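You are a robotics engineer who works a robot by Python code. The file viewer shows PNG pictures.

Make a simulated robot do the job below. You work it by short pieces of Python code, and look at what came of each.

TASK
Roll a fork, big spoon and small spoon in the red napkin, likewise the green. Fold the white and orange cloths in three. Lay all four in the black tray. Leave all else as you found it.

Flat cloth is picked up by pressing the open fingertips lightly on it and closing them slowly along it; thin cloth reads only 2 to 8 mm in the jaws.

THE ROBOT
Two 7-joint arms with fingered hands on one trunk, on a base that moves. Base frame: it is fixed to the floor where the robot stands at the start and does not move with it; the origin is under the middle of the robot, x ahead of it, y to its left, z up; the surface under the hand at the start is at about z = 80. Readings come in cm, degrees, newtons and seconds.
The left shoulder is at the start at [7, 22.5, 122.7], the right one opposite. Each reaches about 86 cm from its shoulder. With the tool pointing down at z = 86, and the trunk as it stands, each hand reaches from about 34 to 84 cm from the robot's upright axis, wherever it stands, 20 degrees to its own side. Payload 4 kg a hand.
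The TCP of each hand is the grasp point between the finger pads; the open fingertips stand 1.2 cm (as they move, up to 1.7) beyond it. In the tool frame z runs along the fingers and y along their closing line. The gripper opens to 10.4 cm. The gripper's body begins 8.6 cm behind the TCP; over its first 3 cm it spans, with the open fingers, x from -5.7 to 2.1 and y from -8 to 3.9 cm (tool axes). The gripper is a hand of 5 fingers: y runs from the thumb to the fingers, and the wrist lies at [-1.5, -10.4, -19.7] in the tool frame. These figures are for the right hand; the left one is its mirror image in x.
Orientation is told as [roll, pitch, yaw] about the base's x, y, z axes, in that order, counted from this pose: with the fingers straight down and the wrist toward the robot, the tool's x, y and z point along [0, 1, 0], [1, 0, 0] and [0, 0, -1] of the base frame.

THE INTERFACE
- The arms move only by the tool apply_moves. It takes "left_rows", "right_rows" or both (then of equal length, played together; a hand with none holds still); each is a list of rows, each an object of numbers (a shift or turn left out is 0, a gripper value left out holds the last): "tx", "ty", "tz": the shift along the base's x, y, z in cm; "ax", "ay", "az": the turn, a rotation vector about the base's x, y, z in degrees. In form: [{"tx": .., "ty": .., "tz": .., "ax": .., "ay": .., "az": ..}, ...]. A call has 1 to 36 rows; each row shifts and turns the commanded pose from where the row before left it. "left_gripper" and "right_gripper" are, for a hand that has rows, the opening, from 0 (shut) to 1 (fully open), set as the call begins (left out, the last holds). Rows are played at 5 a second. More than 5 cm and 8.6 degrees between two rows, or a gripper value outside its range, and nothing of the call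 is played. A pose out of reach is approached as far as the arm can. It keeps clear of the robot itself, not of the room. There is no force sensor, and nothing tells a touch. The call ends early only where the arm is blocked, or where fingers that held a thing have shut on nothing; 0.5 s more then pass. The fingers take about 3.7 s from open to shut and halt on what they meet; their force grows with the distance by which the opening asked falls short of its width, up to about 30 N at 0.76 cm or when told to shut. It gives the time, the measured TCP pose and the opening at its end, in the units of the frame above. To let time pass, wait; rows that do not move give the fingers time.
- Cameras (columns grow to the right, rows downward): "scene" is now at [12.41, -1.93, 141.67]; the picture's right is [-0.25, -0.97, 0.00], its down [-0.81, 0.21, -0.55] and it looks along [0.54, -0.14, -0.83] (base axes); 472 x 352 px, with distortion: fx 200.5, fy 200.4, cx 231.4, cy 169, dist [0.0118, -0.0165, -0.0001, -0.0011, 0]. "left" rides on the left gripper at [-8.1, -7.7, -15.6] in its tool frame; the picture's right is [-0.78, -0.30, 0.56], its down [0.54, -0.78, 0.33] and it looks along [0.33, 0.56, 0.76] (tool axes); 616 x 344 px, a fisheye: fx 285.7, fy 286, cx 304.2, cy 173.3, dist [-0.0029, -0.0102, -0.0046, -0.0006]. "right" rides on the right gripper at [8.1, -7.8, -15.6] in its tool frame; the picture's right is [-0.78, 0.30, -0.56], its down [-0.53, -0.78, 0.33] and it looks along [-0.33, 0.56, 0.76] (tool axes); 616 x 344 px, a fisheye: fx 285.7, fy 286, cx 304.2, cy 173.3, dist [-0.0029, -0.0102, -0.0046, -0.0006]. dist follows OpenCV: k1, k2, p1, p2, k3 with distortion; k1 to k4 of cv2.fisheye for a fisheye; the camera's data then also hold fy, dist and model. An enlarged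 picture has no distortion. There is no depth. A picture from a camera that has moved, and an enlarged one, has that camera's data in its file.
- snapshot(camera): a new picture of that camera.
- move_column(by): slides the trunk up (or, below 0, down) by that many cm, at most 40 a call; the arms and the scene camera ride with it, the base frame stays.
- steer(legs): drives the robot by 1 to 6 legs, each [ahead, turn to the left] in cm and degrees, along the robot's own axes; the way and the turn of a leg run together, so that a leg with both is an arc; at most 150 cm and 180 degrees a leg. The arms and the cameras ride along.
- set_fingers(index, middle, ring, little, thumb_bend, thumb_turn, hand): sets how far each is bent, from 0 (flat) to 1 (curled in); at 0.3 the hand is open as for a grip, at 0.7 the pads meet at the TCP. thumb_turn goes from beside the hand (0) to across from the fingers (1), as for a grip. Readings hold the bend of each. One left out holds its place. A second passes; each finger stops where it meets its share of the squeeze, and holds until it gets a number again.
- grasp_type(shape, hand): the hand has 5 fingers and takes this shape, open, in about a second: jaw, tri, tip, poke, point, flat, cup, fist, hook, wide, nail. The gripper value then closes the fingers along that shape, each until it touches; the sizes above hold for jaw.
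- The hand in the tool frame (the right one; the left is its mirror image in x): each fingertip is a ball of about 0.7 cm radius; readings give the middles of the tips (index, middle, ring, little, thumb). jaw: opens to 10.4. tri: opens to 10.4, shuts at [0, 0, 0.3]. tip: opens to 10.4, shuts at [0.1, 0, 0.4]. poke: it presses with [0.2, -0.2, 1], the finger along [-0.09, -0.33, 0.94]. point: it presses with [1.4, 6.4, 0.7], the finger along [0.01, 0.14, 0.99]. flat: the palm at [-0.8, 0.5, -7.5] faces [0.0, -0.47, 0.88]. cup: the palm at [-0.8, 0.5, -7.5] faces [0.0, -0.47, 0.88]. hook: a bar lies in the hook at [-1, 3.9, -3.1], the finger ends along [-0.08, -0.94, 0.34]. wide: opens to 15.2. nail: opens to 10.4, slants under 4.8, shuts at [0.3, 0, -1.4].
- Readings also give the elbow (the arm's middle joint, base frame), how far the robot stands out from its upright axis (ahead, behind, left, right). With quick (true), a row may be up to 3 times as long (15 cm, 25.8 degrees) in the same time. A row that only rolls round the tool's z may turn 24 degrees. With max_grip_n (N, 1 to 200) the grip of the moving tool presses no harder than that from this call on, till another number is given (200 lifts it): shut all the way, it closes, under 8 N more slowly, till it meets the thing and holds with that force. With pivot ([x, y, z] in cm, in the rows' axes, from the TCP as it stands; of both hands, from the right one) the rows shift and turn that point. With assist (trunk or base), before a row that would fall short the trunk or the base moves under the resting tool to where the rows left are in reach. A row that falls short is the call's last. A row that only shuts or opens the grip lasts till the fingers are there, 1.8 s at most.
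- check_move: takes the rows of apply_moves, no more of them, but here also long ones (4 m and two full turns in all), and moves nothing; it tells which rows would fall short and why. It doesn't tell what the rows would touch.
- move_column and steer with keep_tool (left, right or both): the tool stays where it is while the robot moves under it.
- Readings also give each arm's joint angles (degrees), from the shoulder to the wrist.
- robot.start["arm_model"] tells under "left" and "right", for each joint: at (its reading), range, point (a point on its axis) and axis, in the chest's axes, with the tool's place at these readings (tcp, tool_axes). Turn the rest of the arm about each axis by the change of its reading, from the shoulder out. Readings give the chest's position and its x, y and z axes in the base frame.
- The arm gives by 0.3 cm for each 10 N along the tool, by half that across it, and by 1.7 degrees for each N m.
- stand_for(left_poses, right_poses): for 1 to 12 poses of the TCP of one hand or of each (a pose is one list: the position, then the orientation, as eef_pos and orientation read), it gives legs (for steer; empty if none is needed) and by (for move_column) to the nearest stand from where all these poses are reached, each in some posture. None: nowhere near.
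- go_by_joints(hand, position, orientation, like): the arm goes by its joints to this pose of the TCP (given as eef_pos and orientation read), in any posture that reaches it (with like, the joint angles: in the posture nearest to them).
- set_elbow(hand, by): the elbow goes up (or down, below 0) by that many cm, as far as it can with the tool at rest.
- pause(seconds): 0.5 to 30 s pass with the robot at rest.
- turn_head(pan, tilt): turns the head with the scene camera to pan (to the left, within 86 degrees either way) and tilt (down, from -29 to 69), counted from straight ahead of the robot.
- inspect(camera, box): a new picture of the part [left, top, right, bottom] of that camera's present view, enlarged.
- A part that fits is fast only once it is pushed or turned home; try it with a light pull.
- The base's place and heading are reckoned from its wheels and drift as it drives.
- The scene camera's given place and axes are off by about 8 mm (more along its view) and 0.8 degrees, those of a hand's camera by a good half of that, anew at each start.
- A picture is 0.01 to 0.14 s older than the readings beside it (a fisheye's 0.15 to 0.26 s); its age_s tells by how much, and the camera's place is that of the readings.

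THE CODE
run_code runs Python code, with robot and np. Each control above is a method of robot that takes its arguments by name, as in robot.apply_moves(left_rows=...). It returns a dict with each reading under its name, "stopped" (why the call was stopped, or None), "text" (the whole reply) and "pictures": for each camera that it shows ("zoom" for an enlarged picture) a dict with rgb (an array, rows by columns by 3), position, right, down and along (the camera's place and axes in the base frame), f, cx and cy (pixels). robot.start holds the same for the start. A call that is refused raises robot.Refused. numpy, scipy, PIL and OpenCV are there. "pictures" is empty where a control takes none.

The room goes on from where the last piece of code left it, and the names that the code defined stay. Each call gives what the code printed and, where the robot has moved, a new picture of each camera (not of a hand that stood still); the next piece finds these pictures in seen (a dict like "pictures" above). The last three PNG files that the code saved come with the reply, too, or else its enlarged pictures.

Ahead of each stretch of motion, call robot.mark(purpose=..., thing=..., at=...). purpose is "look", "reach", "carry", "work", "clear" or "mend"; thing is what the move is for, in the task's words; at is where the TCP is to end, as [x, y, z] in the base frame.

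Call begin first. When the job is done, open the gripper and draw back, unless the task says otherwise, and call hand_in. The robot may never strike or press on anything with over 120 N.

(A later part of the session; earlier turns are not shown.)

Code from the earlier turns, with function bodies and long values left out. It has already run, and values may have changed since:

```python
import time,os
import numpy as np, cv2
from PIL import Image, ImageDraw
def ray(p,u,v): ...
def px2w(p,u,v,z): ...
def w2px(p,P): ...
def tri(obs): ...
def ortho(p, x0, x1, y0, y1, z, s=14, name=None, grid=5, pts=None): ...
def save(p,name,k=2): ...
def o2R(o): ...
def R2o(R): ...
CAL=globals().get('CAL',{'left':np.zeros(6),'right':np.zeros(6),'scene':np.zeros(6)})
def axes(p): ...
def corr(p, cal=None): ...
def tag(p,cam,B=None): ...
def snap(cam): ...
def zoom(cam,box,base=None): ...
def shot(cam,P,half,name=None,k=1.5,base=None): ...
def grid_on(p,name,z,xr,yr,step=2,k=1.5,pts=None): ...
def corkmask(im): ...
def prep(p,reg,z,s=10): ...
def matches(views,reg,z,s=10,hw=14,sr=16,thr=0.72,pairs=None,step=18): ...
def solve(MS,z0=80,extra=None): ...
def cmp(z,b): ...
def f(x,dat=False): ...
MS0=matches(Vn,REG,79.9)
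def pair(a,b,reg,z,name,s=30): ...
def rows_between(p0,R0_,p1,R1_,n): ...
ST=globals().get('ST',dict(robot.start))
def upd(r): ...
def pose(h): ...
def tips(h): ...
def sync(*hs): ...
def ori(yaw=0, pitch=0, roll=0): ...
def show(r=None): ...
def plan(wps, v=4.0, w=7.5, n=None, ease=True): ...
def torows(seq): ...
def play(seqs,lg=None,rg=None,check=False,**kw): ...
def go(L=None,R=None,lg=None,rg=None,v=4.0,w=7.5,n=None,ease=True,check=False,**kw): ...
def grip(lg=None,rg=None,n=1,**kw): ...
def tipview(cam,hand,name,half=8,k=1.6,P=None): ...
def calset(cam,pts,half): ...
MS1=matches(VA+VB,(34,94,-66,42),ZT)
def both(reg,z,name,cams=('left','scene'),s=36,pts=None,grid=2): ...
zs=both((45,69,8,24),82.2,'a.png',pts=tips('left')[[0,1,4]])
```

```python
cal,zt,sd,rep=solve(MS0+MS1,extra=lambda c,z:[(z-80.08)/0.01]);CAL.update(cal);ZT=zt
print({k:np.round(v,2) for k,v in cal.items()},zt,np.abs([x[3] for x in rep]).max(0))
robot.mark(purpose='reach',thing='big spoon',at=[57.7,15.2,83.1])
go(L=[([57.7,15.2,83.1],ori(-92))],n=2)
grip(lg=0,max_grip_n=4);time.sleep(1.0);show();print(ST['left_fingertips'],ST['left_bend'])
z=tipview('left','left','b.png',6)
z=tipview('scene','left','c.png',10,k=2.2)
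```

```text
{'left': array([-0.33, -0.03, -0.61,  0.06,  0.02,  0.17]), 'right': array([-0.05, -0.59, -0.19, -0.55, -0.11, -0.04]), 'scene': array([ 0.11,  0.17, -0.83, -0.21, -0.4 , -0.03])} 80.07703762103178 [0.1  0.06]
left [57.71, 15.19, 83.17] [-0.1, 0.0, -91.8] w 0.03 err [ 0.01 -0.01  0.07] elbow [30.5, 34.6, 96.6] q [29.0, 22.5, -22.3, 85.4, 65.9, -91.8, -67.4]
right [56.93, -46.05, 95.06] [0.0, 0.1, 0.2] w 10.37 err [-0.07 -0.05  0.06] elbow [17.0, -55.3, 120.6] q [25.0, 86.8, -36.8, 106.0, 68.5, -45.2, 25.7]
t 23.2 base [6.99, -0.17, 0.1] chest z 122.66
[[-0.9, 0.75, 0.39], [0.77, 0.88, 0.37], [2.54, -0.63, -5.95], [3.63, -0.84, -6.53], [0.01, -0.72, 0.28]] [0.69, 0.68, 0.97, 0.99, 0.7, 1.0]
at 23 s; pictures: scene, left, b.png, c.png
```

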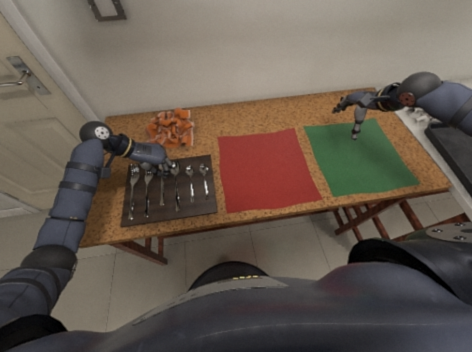

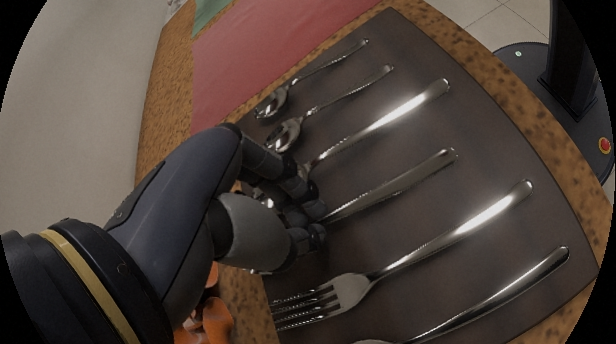

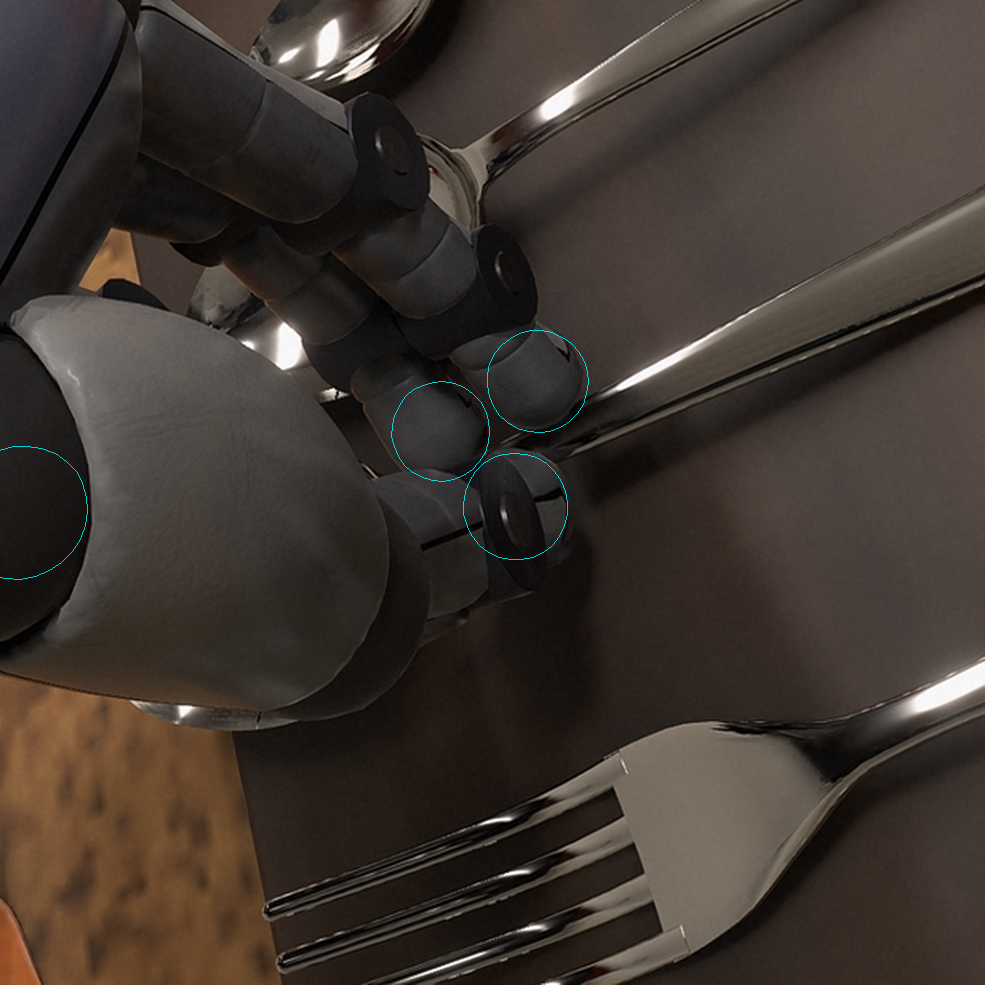

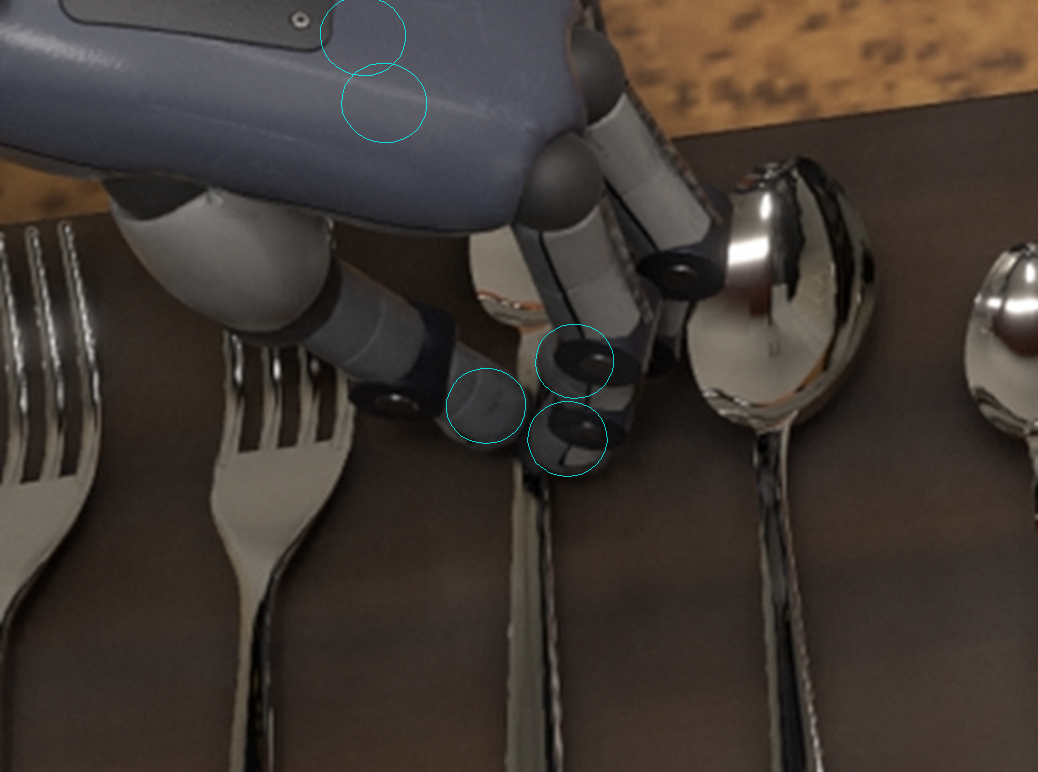

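```python
def pairimg(zs,reg,z,name,s=60,grid=1,pts=None):
    ims=[]
    for zz in zs:
        ortho(corr(zz),*reg,z,s=s,name='/tmp/t.bmp',grid=grid,pts=pts);ims.append(Image.open('/tmp/t.bmp').copy())
    I=Image.new('RGB',(sum(i.width for i in ims),ims[0].height))
    for k,i in enumerate(ims): I.paste(i,(k*i.width,0))
    I.save(name)
zn=[shot('left',[54,15.4,82],7),shot('scene',[55,15.4,82],9)]
pairimg(zs+zn,(46,61,12.5,18),82.4,'a.png',pts=tips('left')[[0,1,4]])
print(tips('left'),[corr(z)['position'] for z in zs+zn])
```

```text
[[56.78620705 14.4686611  82.78157139]
 [58.45133196 14.28626826 82.79865666]
 [60.27891115 15.73957974 89.1155578 ]
 [61.3759797  15.91520664 89.69365451]
 [57.74212235 15.90934597 82.88998297]] [array([48.76510534, 23.45905672, 98.80132989]), array([ 18.79628365,  -1.46356265, 142.07319601]), array([49.86504984, 23.42911949, 99.43126931]), array([ 18.7661348 ,  -1.46356265, 142.07309623])]
at 23 s; pictures: a.png
```

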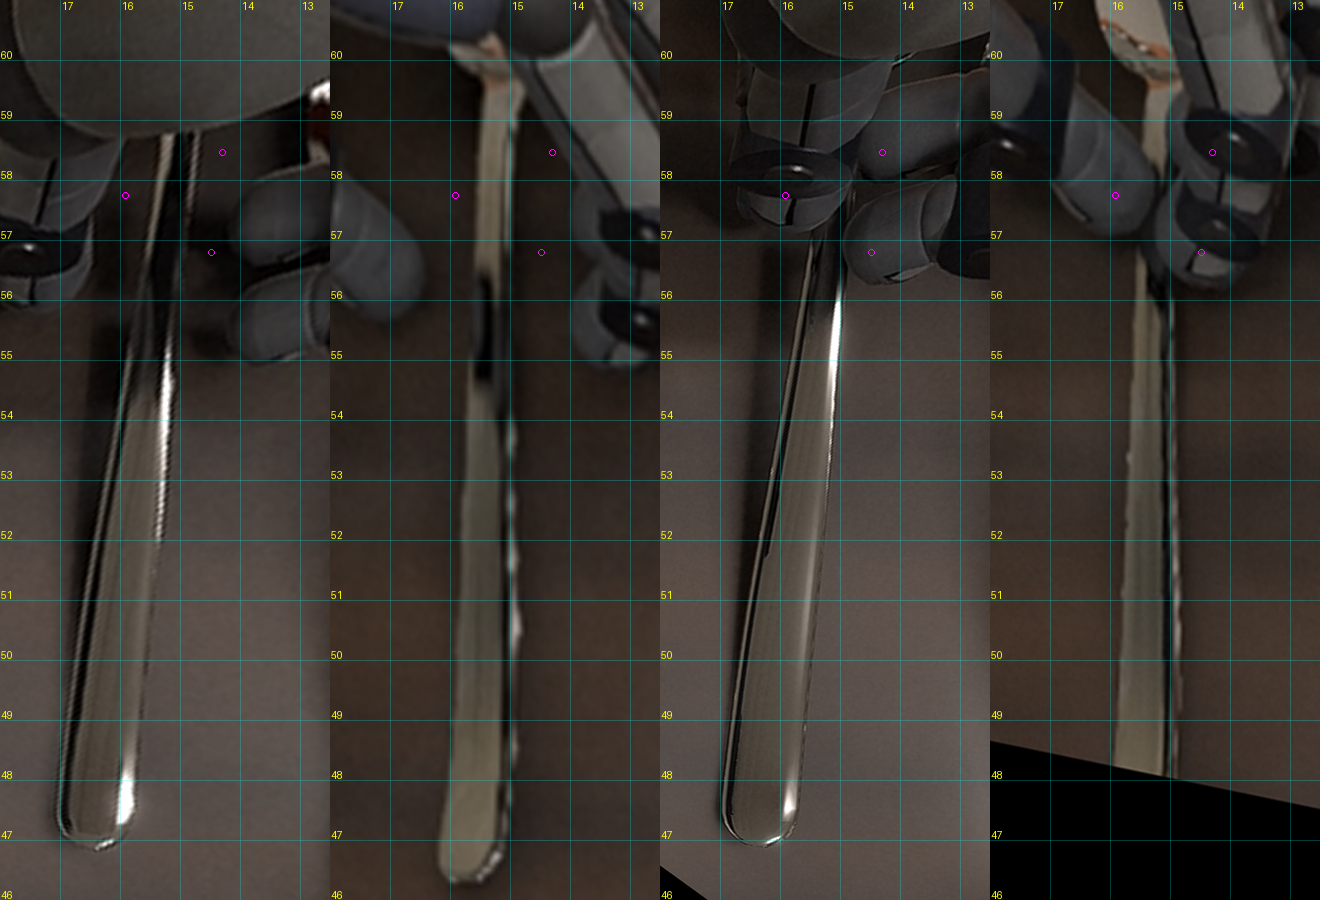

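```python
robot.mark(purpose='carry',thing='big spoon',at=[57.7,15.2,86])
go(L=[([57.7,15.2,85.5],ori(-92),0.8)]);time.sleep(0.4);show();print(ST['left_fingertips'],ST['left_bend'])
z=tipview('left','left','a.png',11)
z1=shot('scene',[56,16,84],15,'b.png',2.2)
```

```text
left [57.73, 15.15, 85.43] [-0.1, 0.0, -91.8] w 0.0 err [ 0.03 -0.05 -0.07] elbow [31.0, 34.8, 97.1] q [30.3, 23.0, -21.9, 87.8, 66.8, -94.0, -64.7]
right [56.95, -46.05, 95.05] [0.0, 0.1, 0.2] w 10.37 err [-0.05 -0.05  0.05] elbow [17.0, -55.3, 120.6] q [25.1, 86.8, -36.7, 106.0, 68.5, -45.2, 25.7]
t 24.7 base [6.99, -0.17, 0.1] chest z 122.66
[[-0.84, 0.69, 0.41], [0.93, 0.7, 0.31], [2.52, -0.64, -6.21], [3.63, -0.67, -6.72], [0.06, -0.33, 0.23]] [0.7, 0.7, 1.0, 1.0, 0.7, 1.0]
at 25 s; pictures: scene, left, a.png, b.png
```

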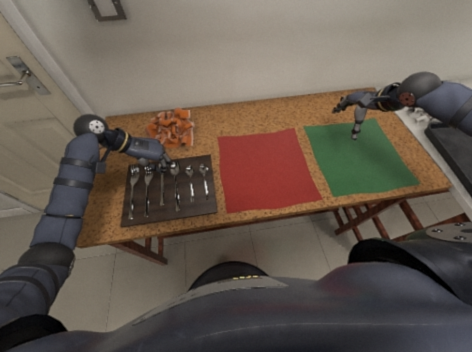

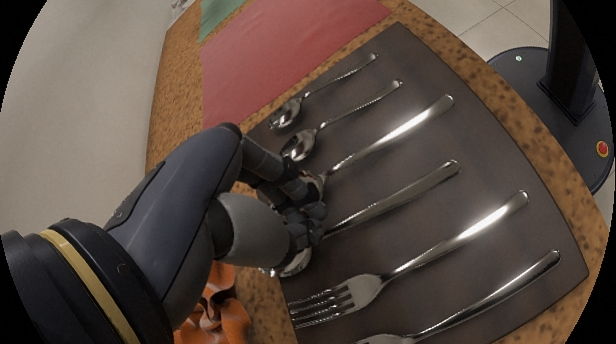

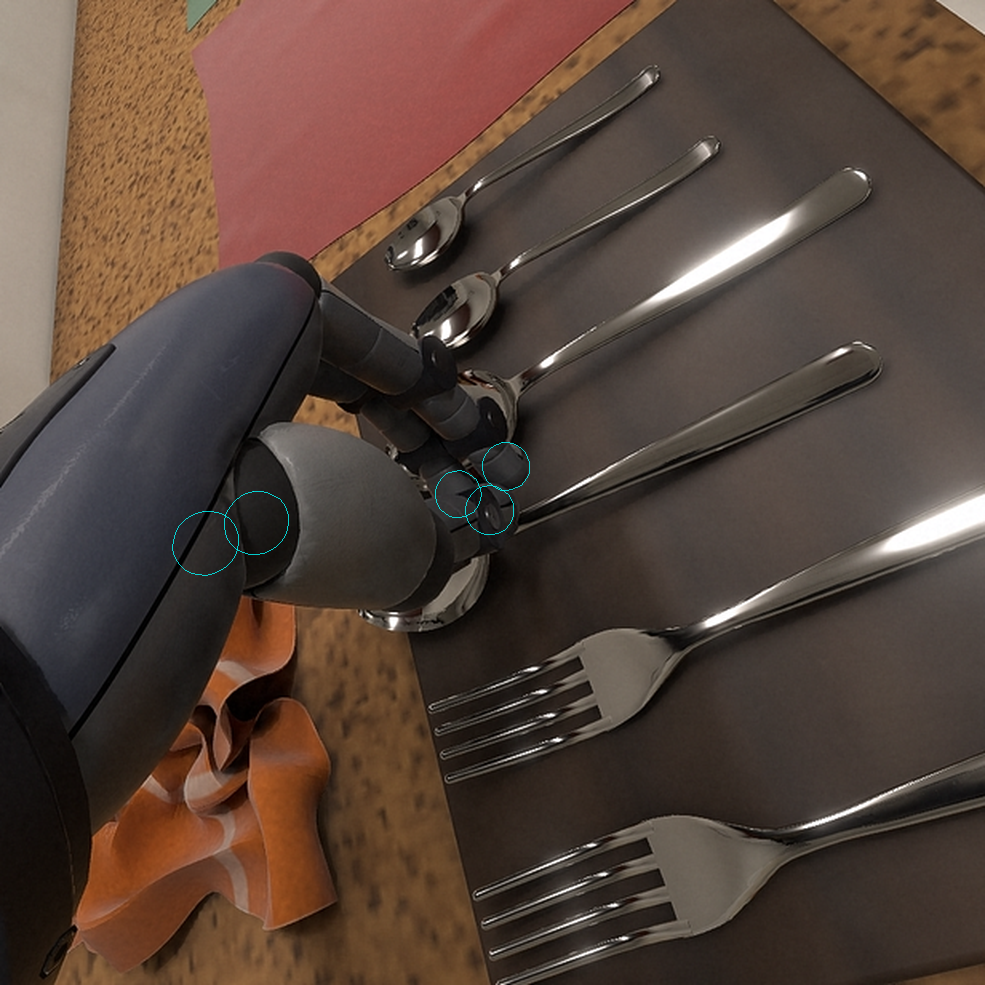

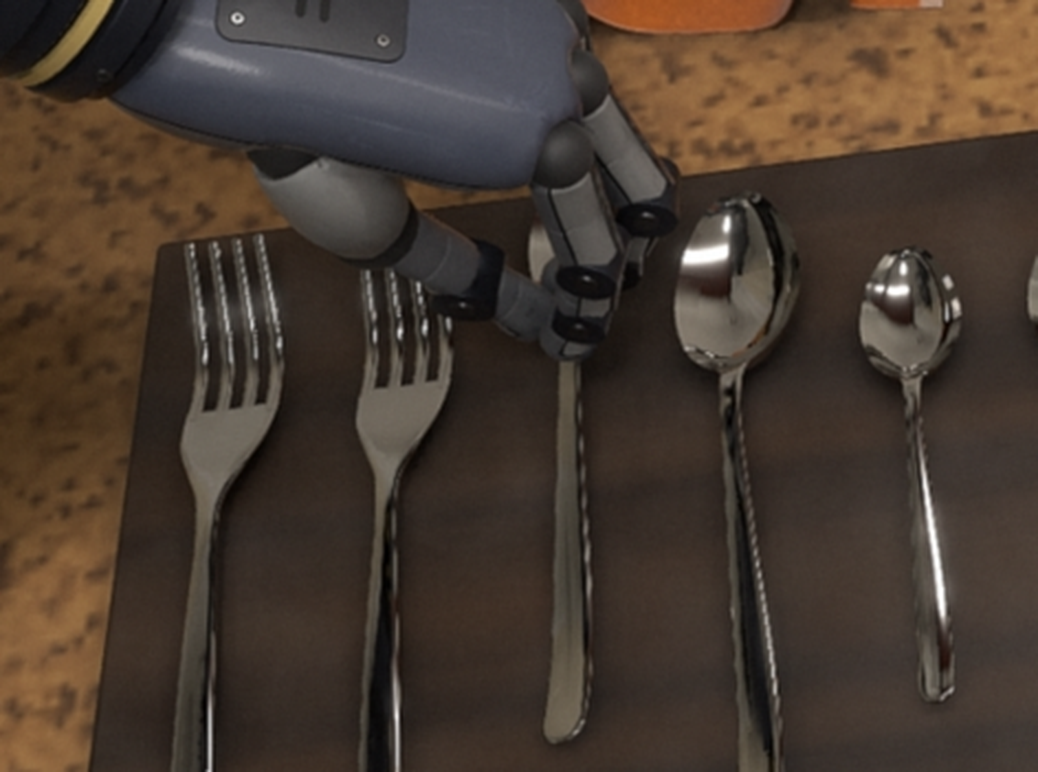

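```python
robot.mark(purpose='mend',thing='big spoon',at=[57.7,15.2,85.5])
upd(robot.grasp_type(shape='nail',hand='left'));print(ST['left_fingertips'])
grip(lg=0.17);time.sleep(1.5);upd(robot.snapshot(camera='left'));show();print(ST['left_fingertips'],ST['left_bend'])
z=tipview('left','left','a.png',6)
z=tipview('scene','left','b.png',10,k=2.2)
```

```text
[[-0.25, 5.8, 0.35], [0.9, -0.37, -4.6], [2.49, -0.64, -5.75], [3.57, -0.79, -6.17], [0.03, -5.58, 0.26]]
left [57.72, 15.14, 85.41] [-0.1, 0.0, -91.8] w 1.72 err [ 0.02 -0.06 -0.09] elbow [31.0, 34.8, 97.1] q [30.3, 23.0, -21.9, 87.8, 66.8, -94.0, -64.8]
right [56.95, -46.05, 95.05] [0.0, 0.1, 0.2] w 10.37 err [-0.05 -0.05  0.05] elbow [17.0, -55.3, 120.6] q [25.1, 86.8, -36.7, 106.0, 68.5, -45.2, 25.7]
t 28.2 base [6.99, -0.17, 0.1] chest z 122.66
[[-0.31, 1.54, -1.38], [0.93, -0.44, -4.81], [2.52, -0.71, -5.65], [3.67, -0.78, -6.17], [-0.15, -1.72, -1.5]] [0.73, 0.93, 0.95, 0.97, 0.5, 1.0]
at 28 s; pictures: scene, left, a.png, b.png
```

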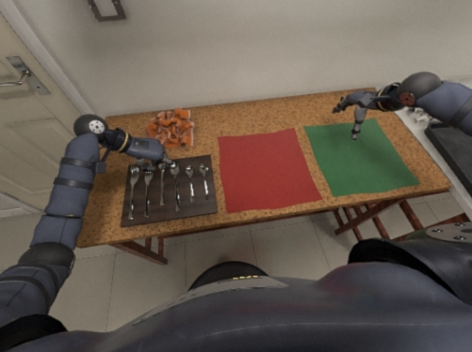

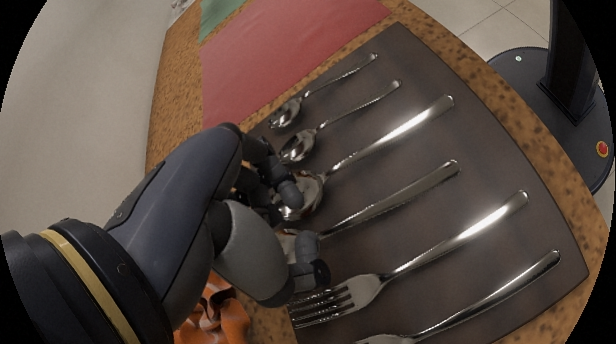

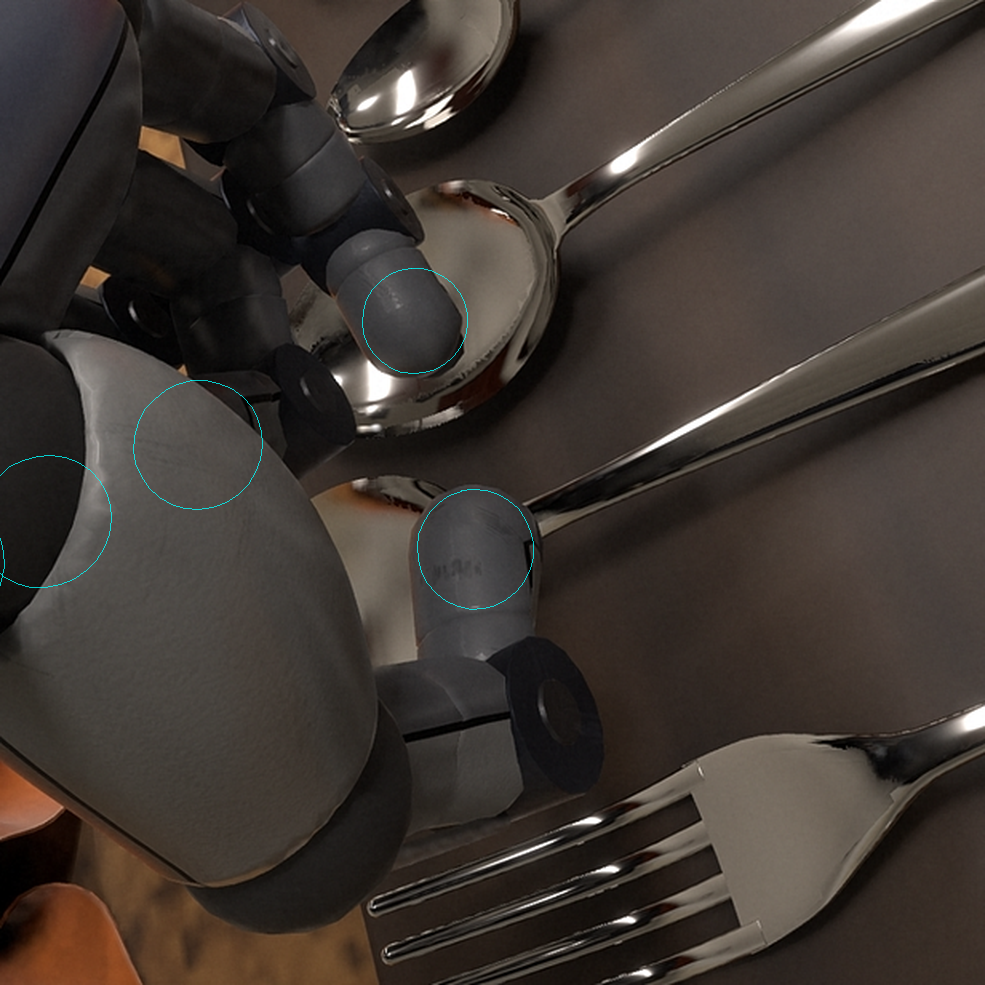

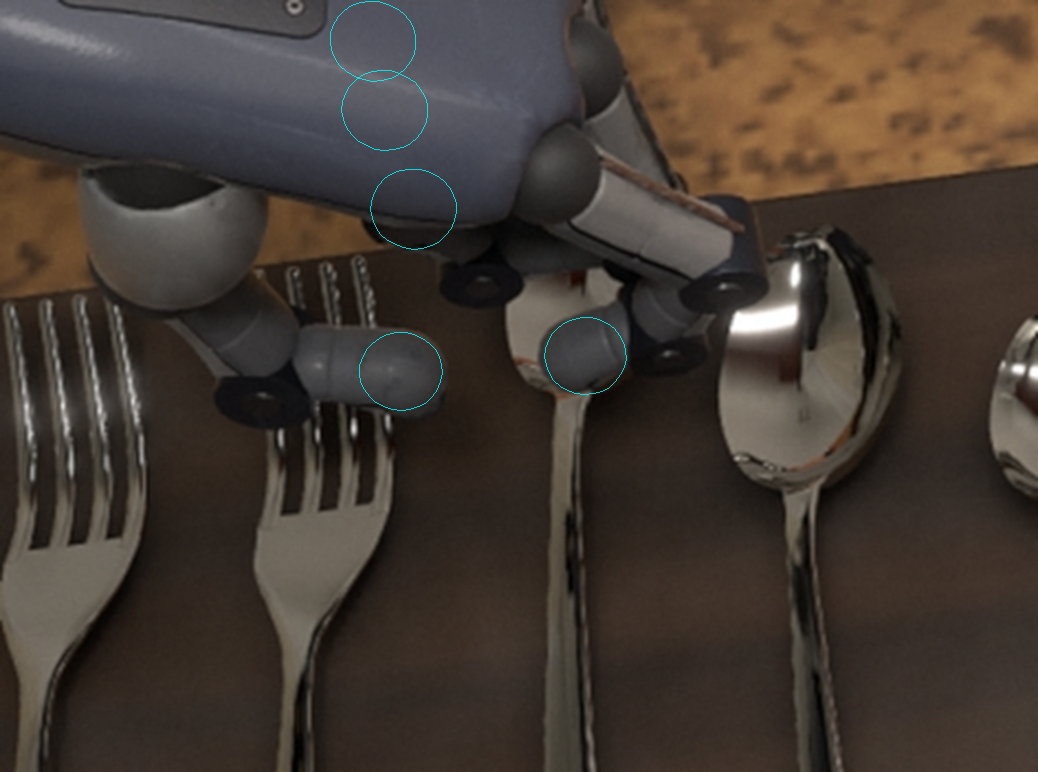

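```python
robot.mark(purpose='reach',thing='big spoon',at=[58.2,15.1,81.42])
go(L=[([58.2,15.1,81.42],ori(-92),1.5)]);show();print(tips('left')[[0,4]])
grip(lg=0,max_grip_n=5);time.sleep(0.5);upd(robot.snapshot(camera='left'));show();print(ST['left_fingertips'],ST['left_bend'])
z=tipview('left','left','a.png',6,P=tips('left')[[0,4]].mean(0))
z=tipview('scene','left','b.png',10,k=2.2)
```

```text
left [58.24, 15.1, 81.34] [-0.2, 0.0, -91.8] w 1.72 err [ 0.04  0.   -0.08] elbow [30.6, 34.2, 96.5] q [29.1, 21.9, -23.2, 81.9, 65.4, -89.7, -69.9]
right [56.96, -46.05, 95.04] [0.0, 0.1, 0.2] w 10.37 err [-0.04 -0.05  0.04] elbow [17.0, -55.3, 120.6] q [25.0, 86.8, -36.7, 106.0, 68.5, -45.2, 25.7]
t 29.2 base [6.99, -0.17, 0.1] chest z 122.66
[[57.85305214 13.46134575 82.6911786 ]
 [58.14933483 16.8236984  82.84051446]]
left [58.23, 15.1, 81.4] [-0.1, 0.0, -91.8] w 0.12 err [ 0.03  0.   -0.02] elbow [30.6, 34.2, 96.5] q [29.1, 21.9, -23.2, 82.0, 65.4, -89.7, -69.8]
right [56.94, -46.06, 95.05] [0.0, 0.1, 0.2] w 10.37 err [-0.06 -0.06  0.05] elbow [17.0, -55.3, 120.6] q [25.1, 86.8, -36.7, 106.0, 68.5, -45.2, 25.7]
t 30.7 base [6.99, -0.17, 0.1] chest z 122.66
[[-0.41, 0.48, -1.44], [0.9, -0.39, -5.18], [2.53, -0.71, -5.96], [3.68, -0.76, -6.62], [-0.31, -1.06, -1.54]] [0.76, 0.96, 0.98, 0.99, 0.5, 1.0]
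at 31 s; pictures: scene, left, a.png, b.png
```

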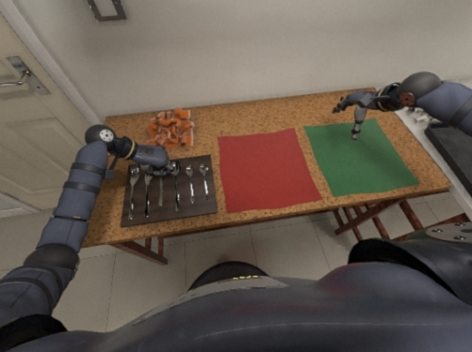

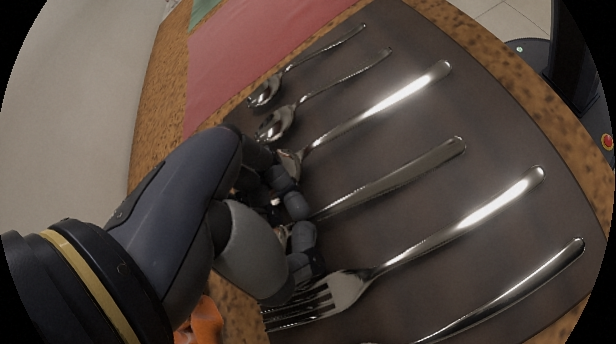

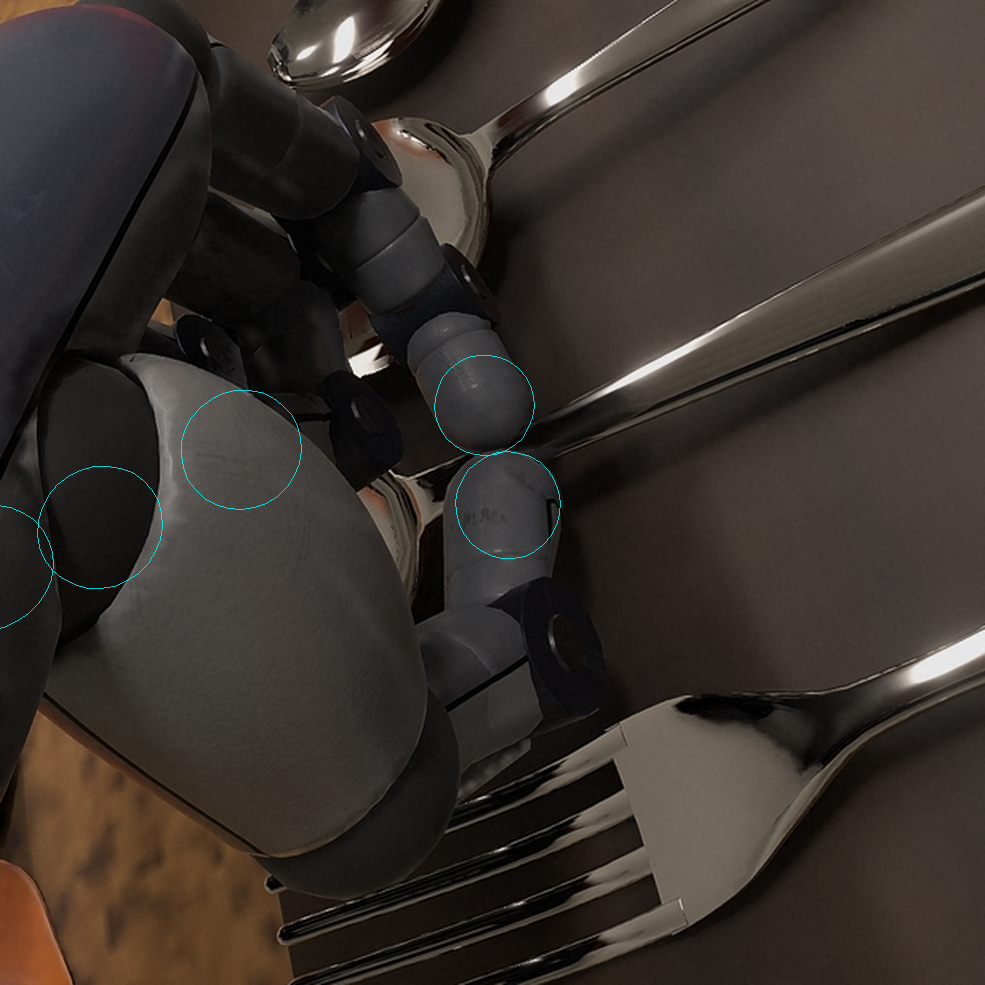

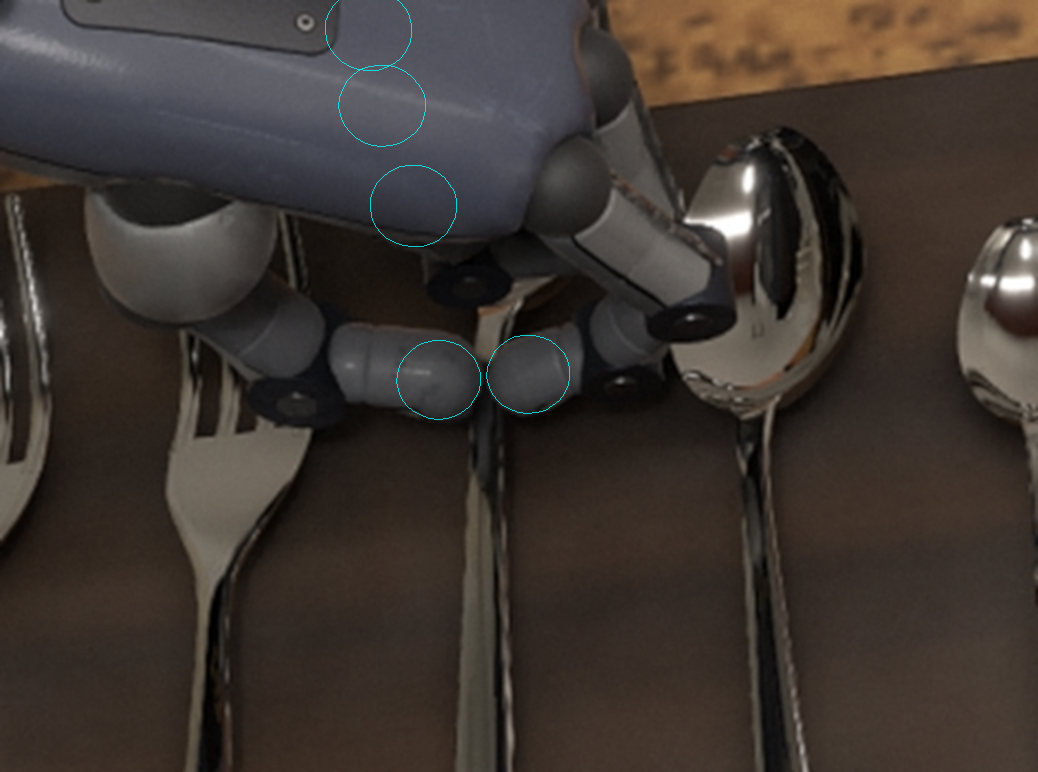

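```python
robot.mark(purpose='carry',thing='big spoon',at=[58.2,15.1,84.6])
go(L=[([58.2,15.1,84.6],ori(-92),0.8)]);time.sleep(0.4);upd(robot.snapshot(camera='left'));show();print(ST['left_fingertips'],ST['left_bend'])
z=tipview('left','left','a.png',11)
z1=shot('scene',[56,16,84],15,'b.png',2.2)
```

```text
left [58.25, 15.11, 84.61] [0.0, 0.0, -91.8] w 0.0 err [0.05 0.01 0.01] elbow [31.3, 34.6, 97.2] q [30.7, 22.7, -22.6, 85.7, 66.6, -92.9, -66.1]
right [56.95, -46.06, 95.05] [0.0, 0.1, 0.2] w 10.37 err [-0.05 -0.06  0.05] elbow [17.0, -55.3, 120.6] q [25.1, 86.8, -36.7, 106.0, 68.5, -45.2, 25.7]
t 32.0 base [6.99, -0.17, 0.1] chest z 122.66
[[-0.45, 0.4, -1.36], [0.98, -0.31, -5.69], [2.55, -0.6, -6.35], [3.69, -0.6, -6.94], [-0.31, -1.02, -1.46]] [0.76, 1.0, 1.0, 1.0, 0.5, 1.0]
at 32 s; pictures: scene, left, a.png, b.png
```

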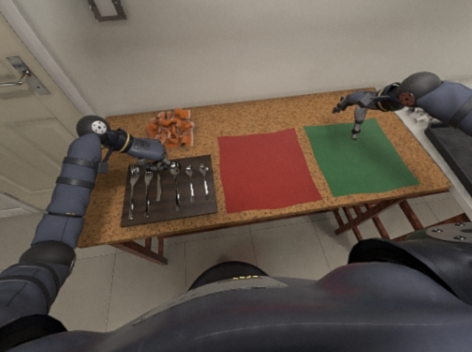

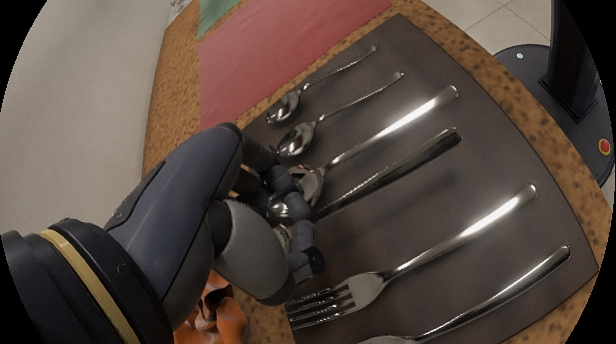

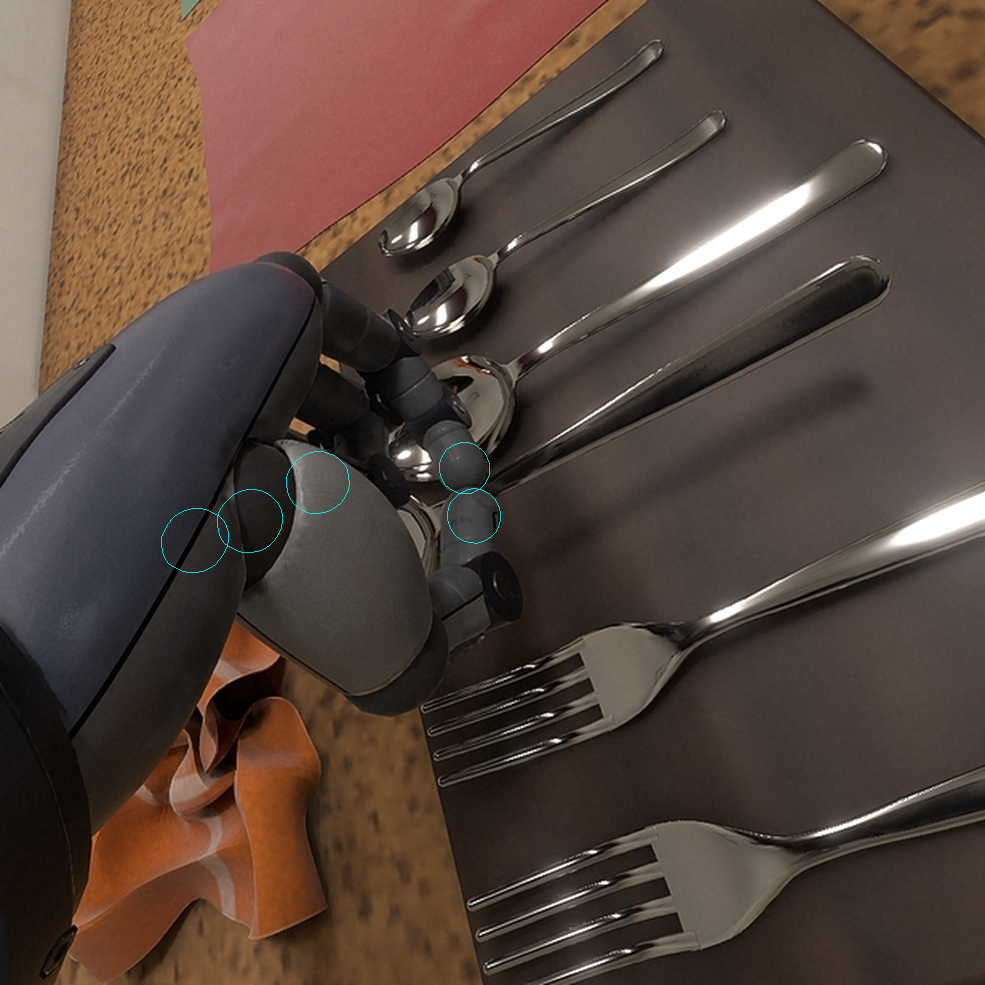

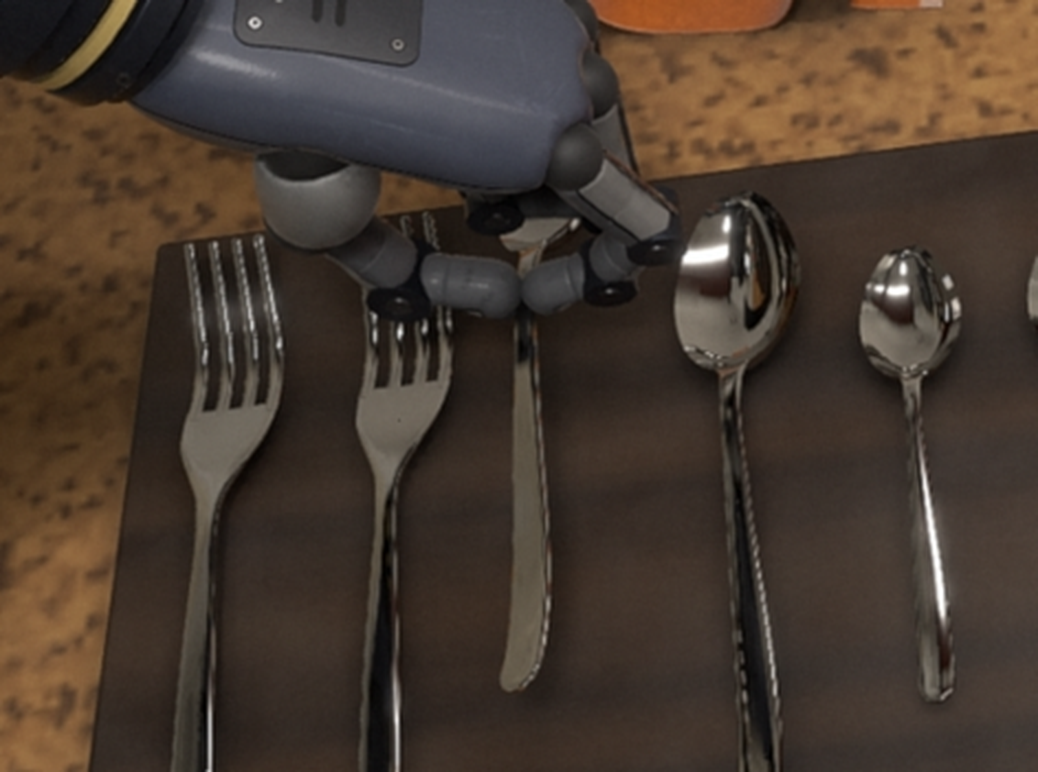

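```python
zr=shot('scene',[55,-21,80],33)
ortho(zr,34,78,-44,2,ZT+0.1,s=24,name='a.png',grid=2)
Lw=[([58.5,12,87],ori(-85),2.5),([60,-19,87],ori(-10),3.5),([60.2,-21.5,84],ori(-3.5),2)]
go(L=Lw,w=6,check=True)
```

```text
18 rows: every row is in reach
left fingertips at the last pose, as now bent (base frame): [[60.6, -22.1, 85.4], [60.0, -20.6, 89.7], [59.8, -19.0, 90.4], [59.9, -17.8, 90.9], [59.2, -21.8, 85.5]]
at 32 s; pictures: scene, a.png
```

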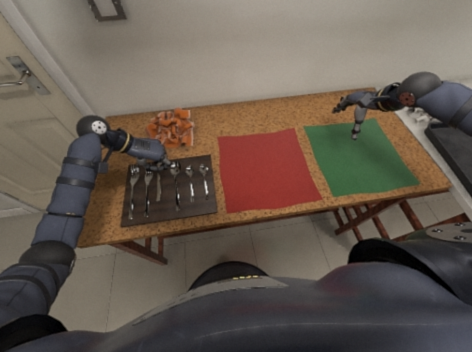

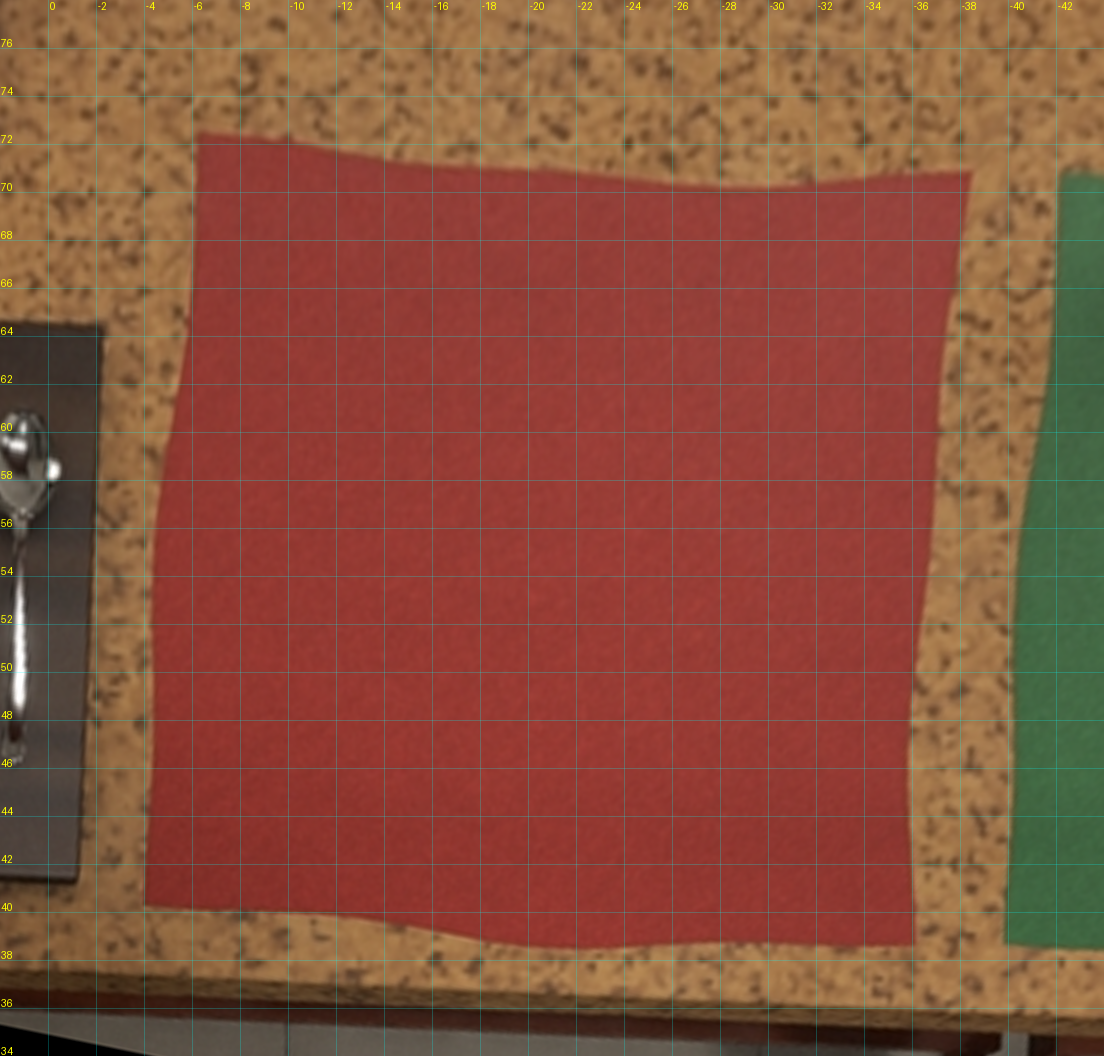

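```python
robot.mark(purpose='carry',thing='big spoon',at=[60.3,-19.85,80.85])
Lw=[([58.5,12,86.5],ori(-85),2.5),([60,-17.5,85.5],ori(-9),3.0),([60.3,-19.85,82.8],ori(-3.5),1.6),([60.3,-19.85,80.85],ori(-3.5),0.9)]
go(L=Lw,w=6);time.sleep(0.4);upd(robot.snapshot(camera='left'));show();print(ST['left_fingertips'])
zs=both((52,68,-36,-8),81.5,'a.png',s=30,pts=tips('left')[[0,4]])
z=shot('right',[60,-22,81],13,'b.png')
```

```text
left [60.29, -19.92, 80.83] [-0.1, 0.1, -3.7] w 0.0 err [-0.01 -0.07 -0.02] elbow [40.1, 11.3, 105.8] q [56.8, -16.7, -87.7, 56.1, 20.3, -72.1, 79.0]
right [56.97, -46.05, 95.03] [0.0, 0.1, 0.2] w 10.37 err [-0.03 -0.05  0.03] elbow [17.0, -55.3, 120.6] q [25.0, 86.7, -36.8, 106.0, 68.4, -45.1, 25.8]
t 37.8 base [6.99, -0.17, 0.1] chest z 122.76
[[-0.38, 0.35, -1.31], [0.98, -0.31, -5.69], [2.47, -0.46, -6.41], [3.69, -0.6, -6.94], [-0.31, -1.02, -1.46]]
at 38 s; pictures: scene, left, a.png, b.png
```

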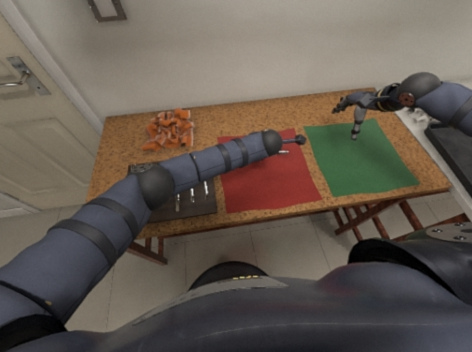

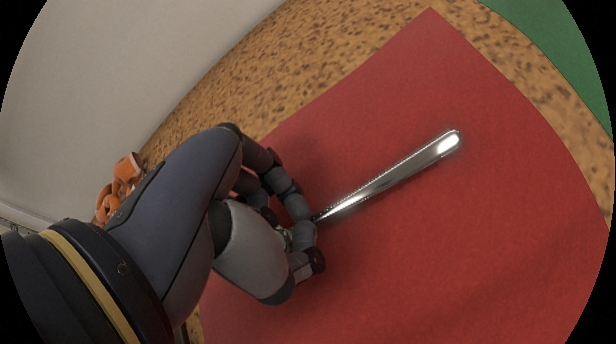

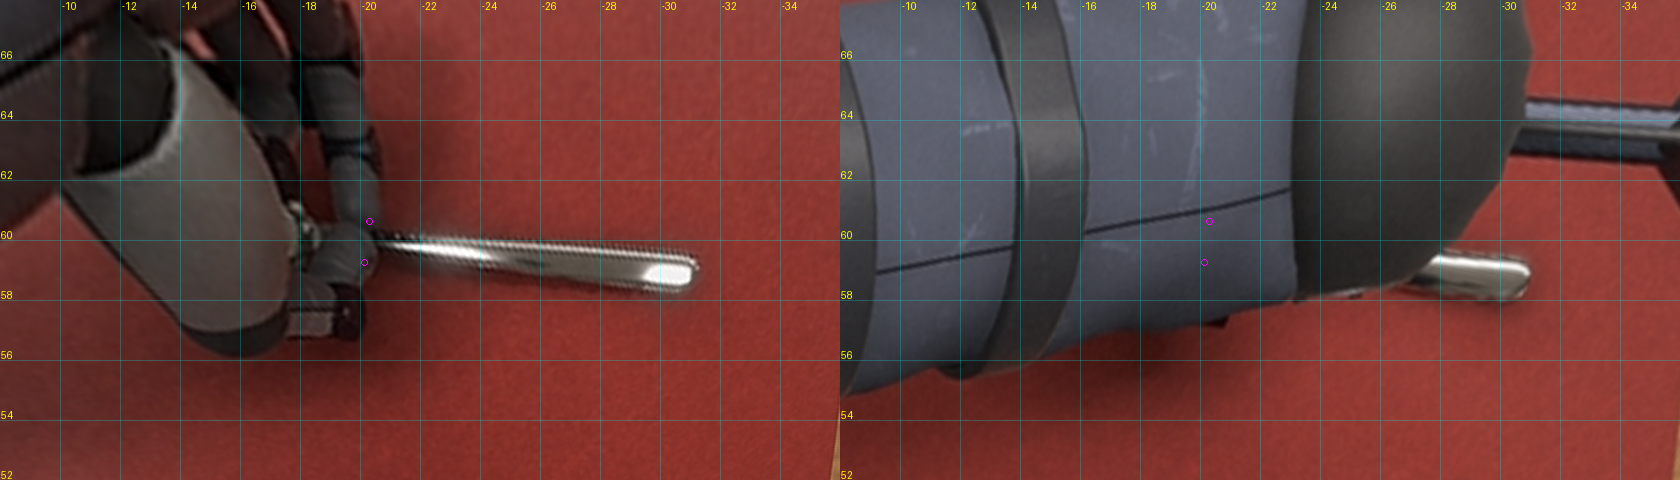

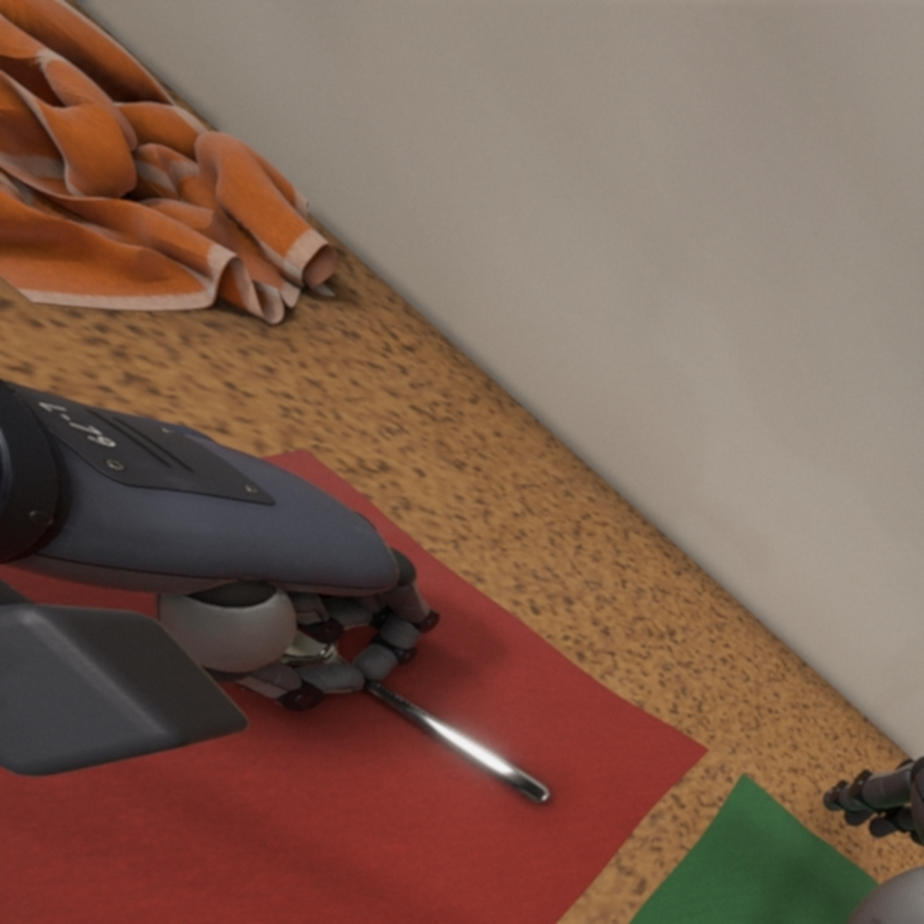

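```python
robot.mark(purpose='clear',thing='big spoon',at=[60.3,-19.85,85])
grip(lg=0.18)
robot.mark(purpose='reach',thing='small spoon',at=[54.5,5.6,85])
go(L=[([60.3,-19.85,84.5],ori(-3.5),2),([57.5,-8,86.5],ori(-45)),([54.5,5.6,85],ori(-92),3)]);time.sleep(0.4);upd(robot.snapshot(camera='left'));show()
zs=[shot('left',[53,5.6,82],9),shot('scene',[53,5.6,82],12)]
pairimg(zs,(44,62,2,9),82.2,'a.png',s=50,pts=tips('left')[[0,4]])
zr=shot('scene',[60,-21,81],20);ortho(zr,52,68,-36,-8,81.3,s=36,name='b.png',grid=2);
```

```text
left [54.45, 5.59, 85.02] [0.1, 0.0, -91.9] w 1.8 err [-0.05 -0.01  0.02] elbow [39.4, 41.0, 112.29] q [67.8, 37.1, -91.3, 94.5, 96.6, -47.6, -44.9]
right [56.96, -46.03, 95.05] [0.0, 0.1, 0.2] w 10.37 err [-0.04 -0.03  0.05] elbow [17.0, -55.3, 120.6] q [25.0, 86.7, -36.8, 106.0, 68.4, -45.2, 25.8]
t 42.8 base [6.99, -0.17, 0.1] chest z 122.73
at 43 s; pictures: scene, left, a.png, b.png
```

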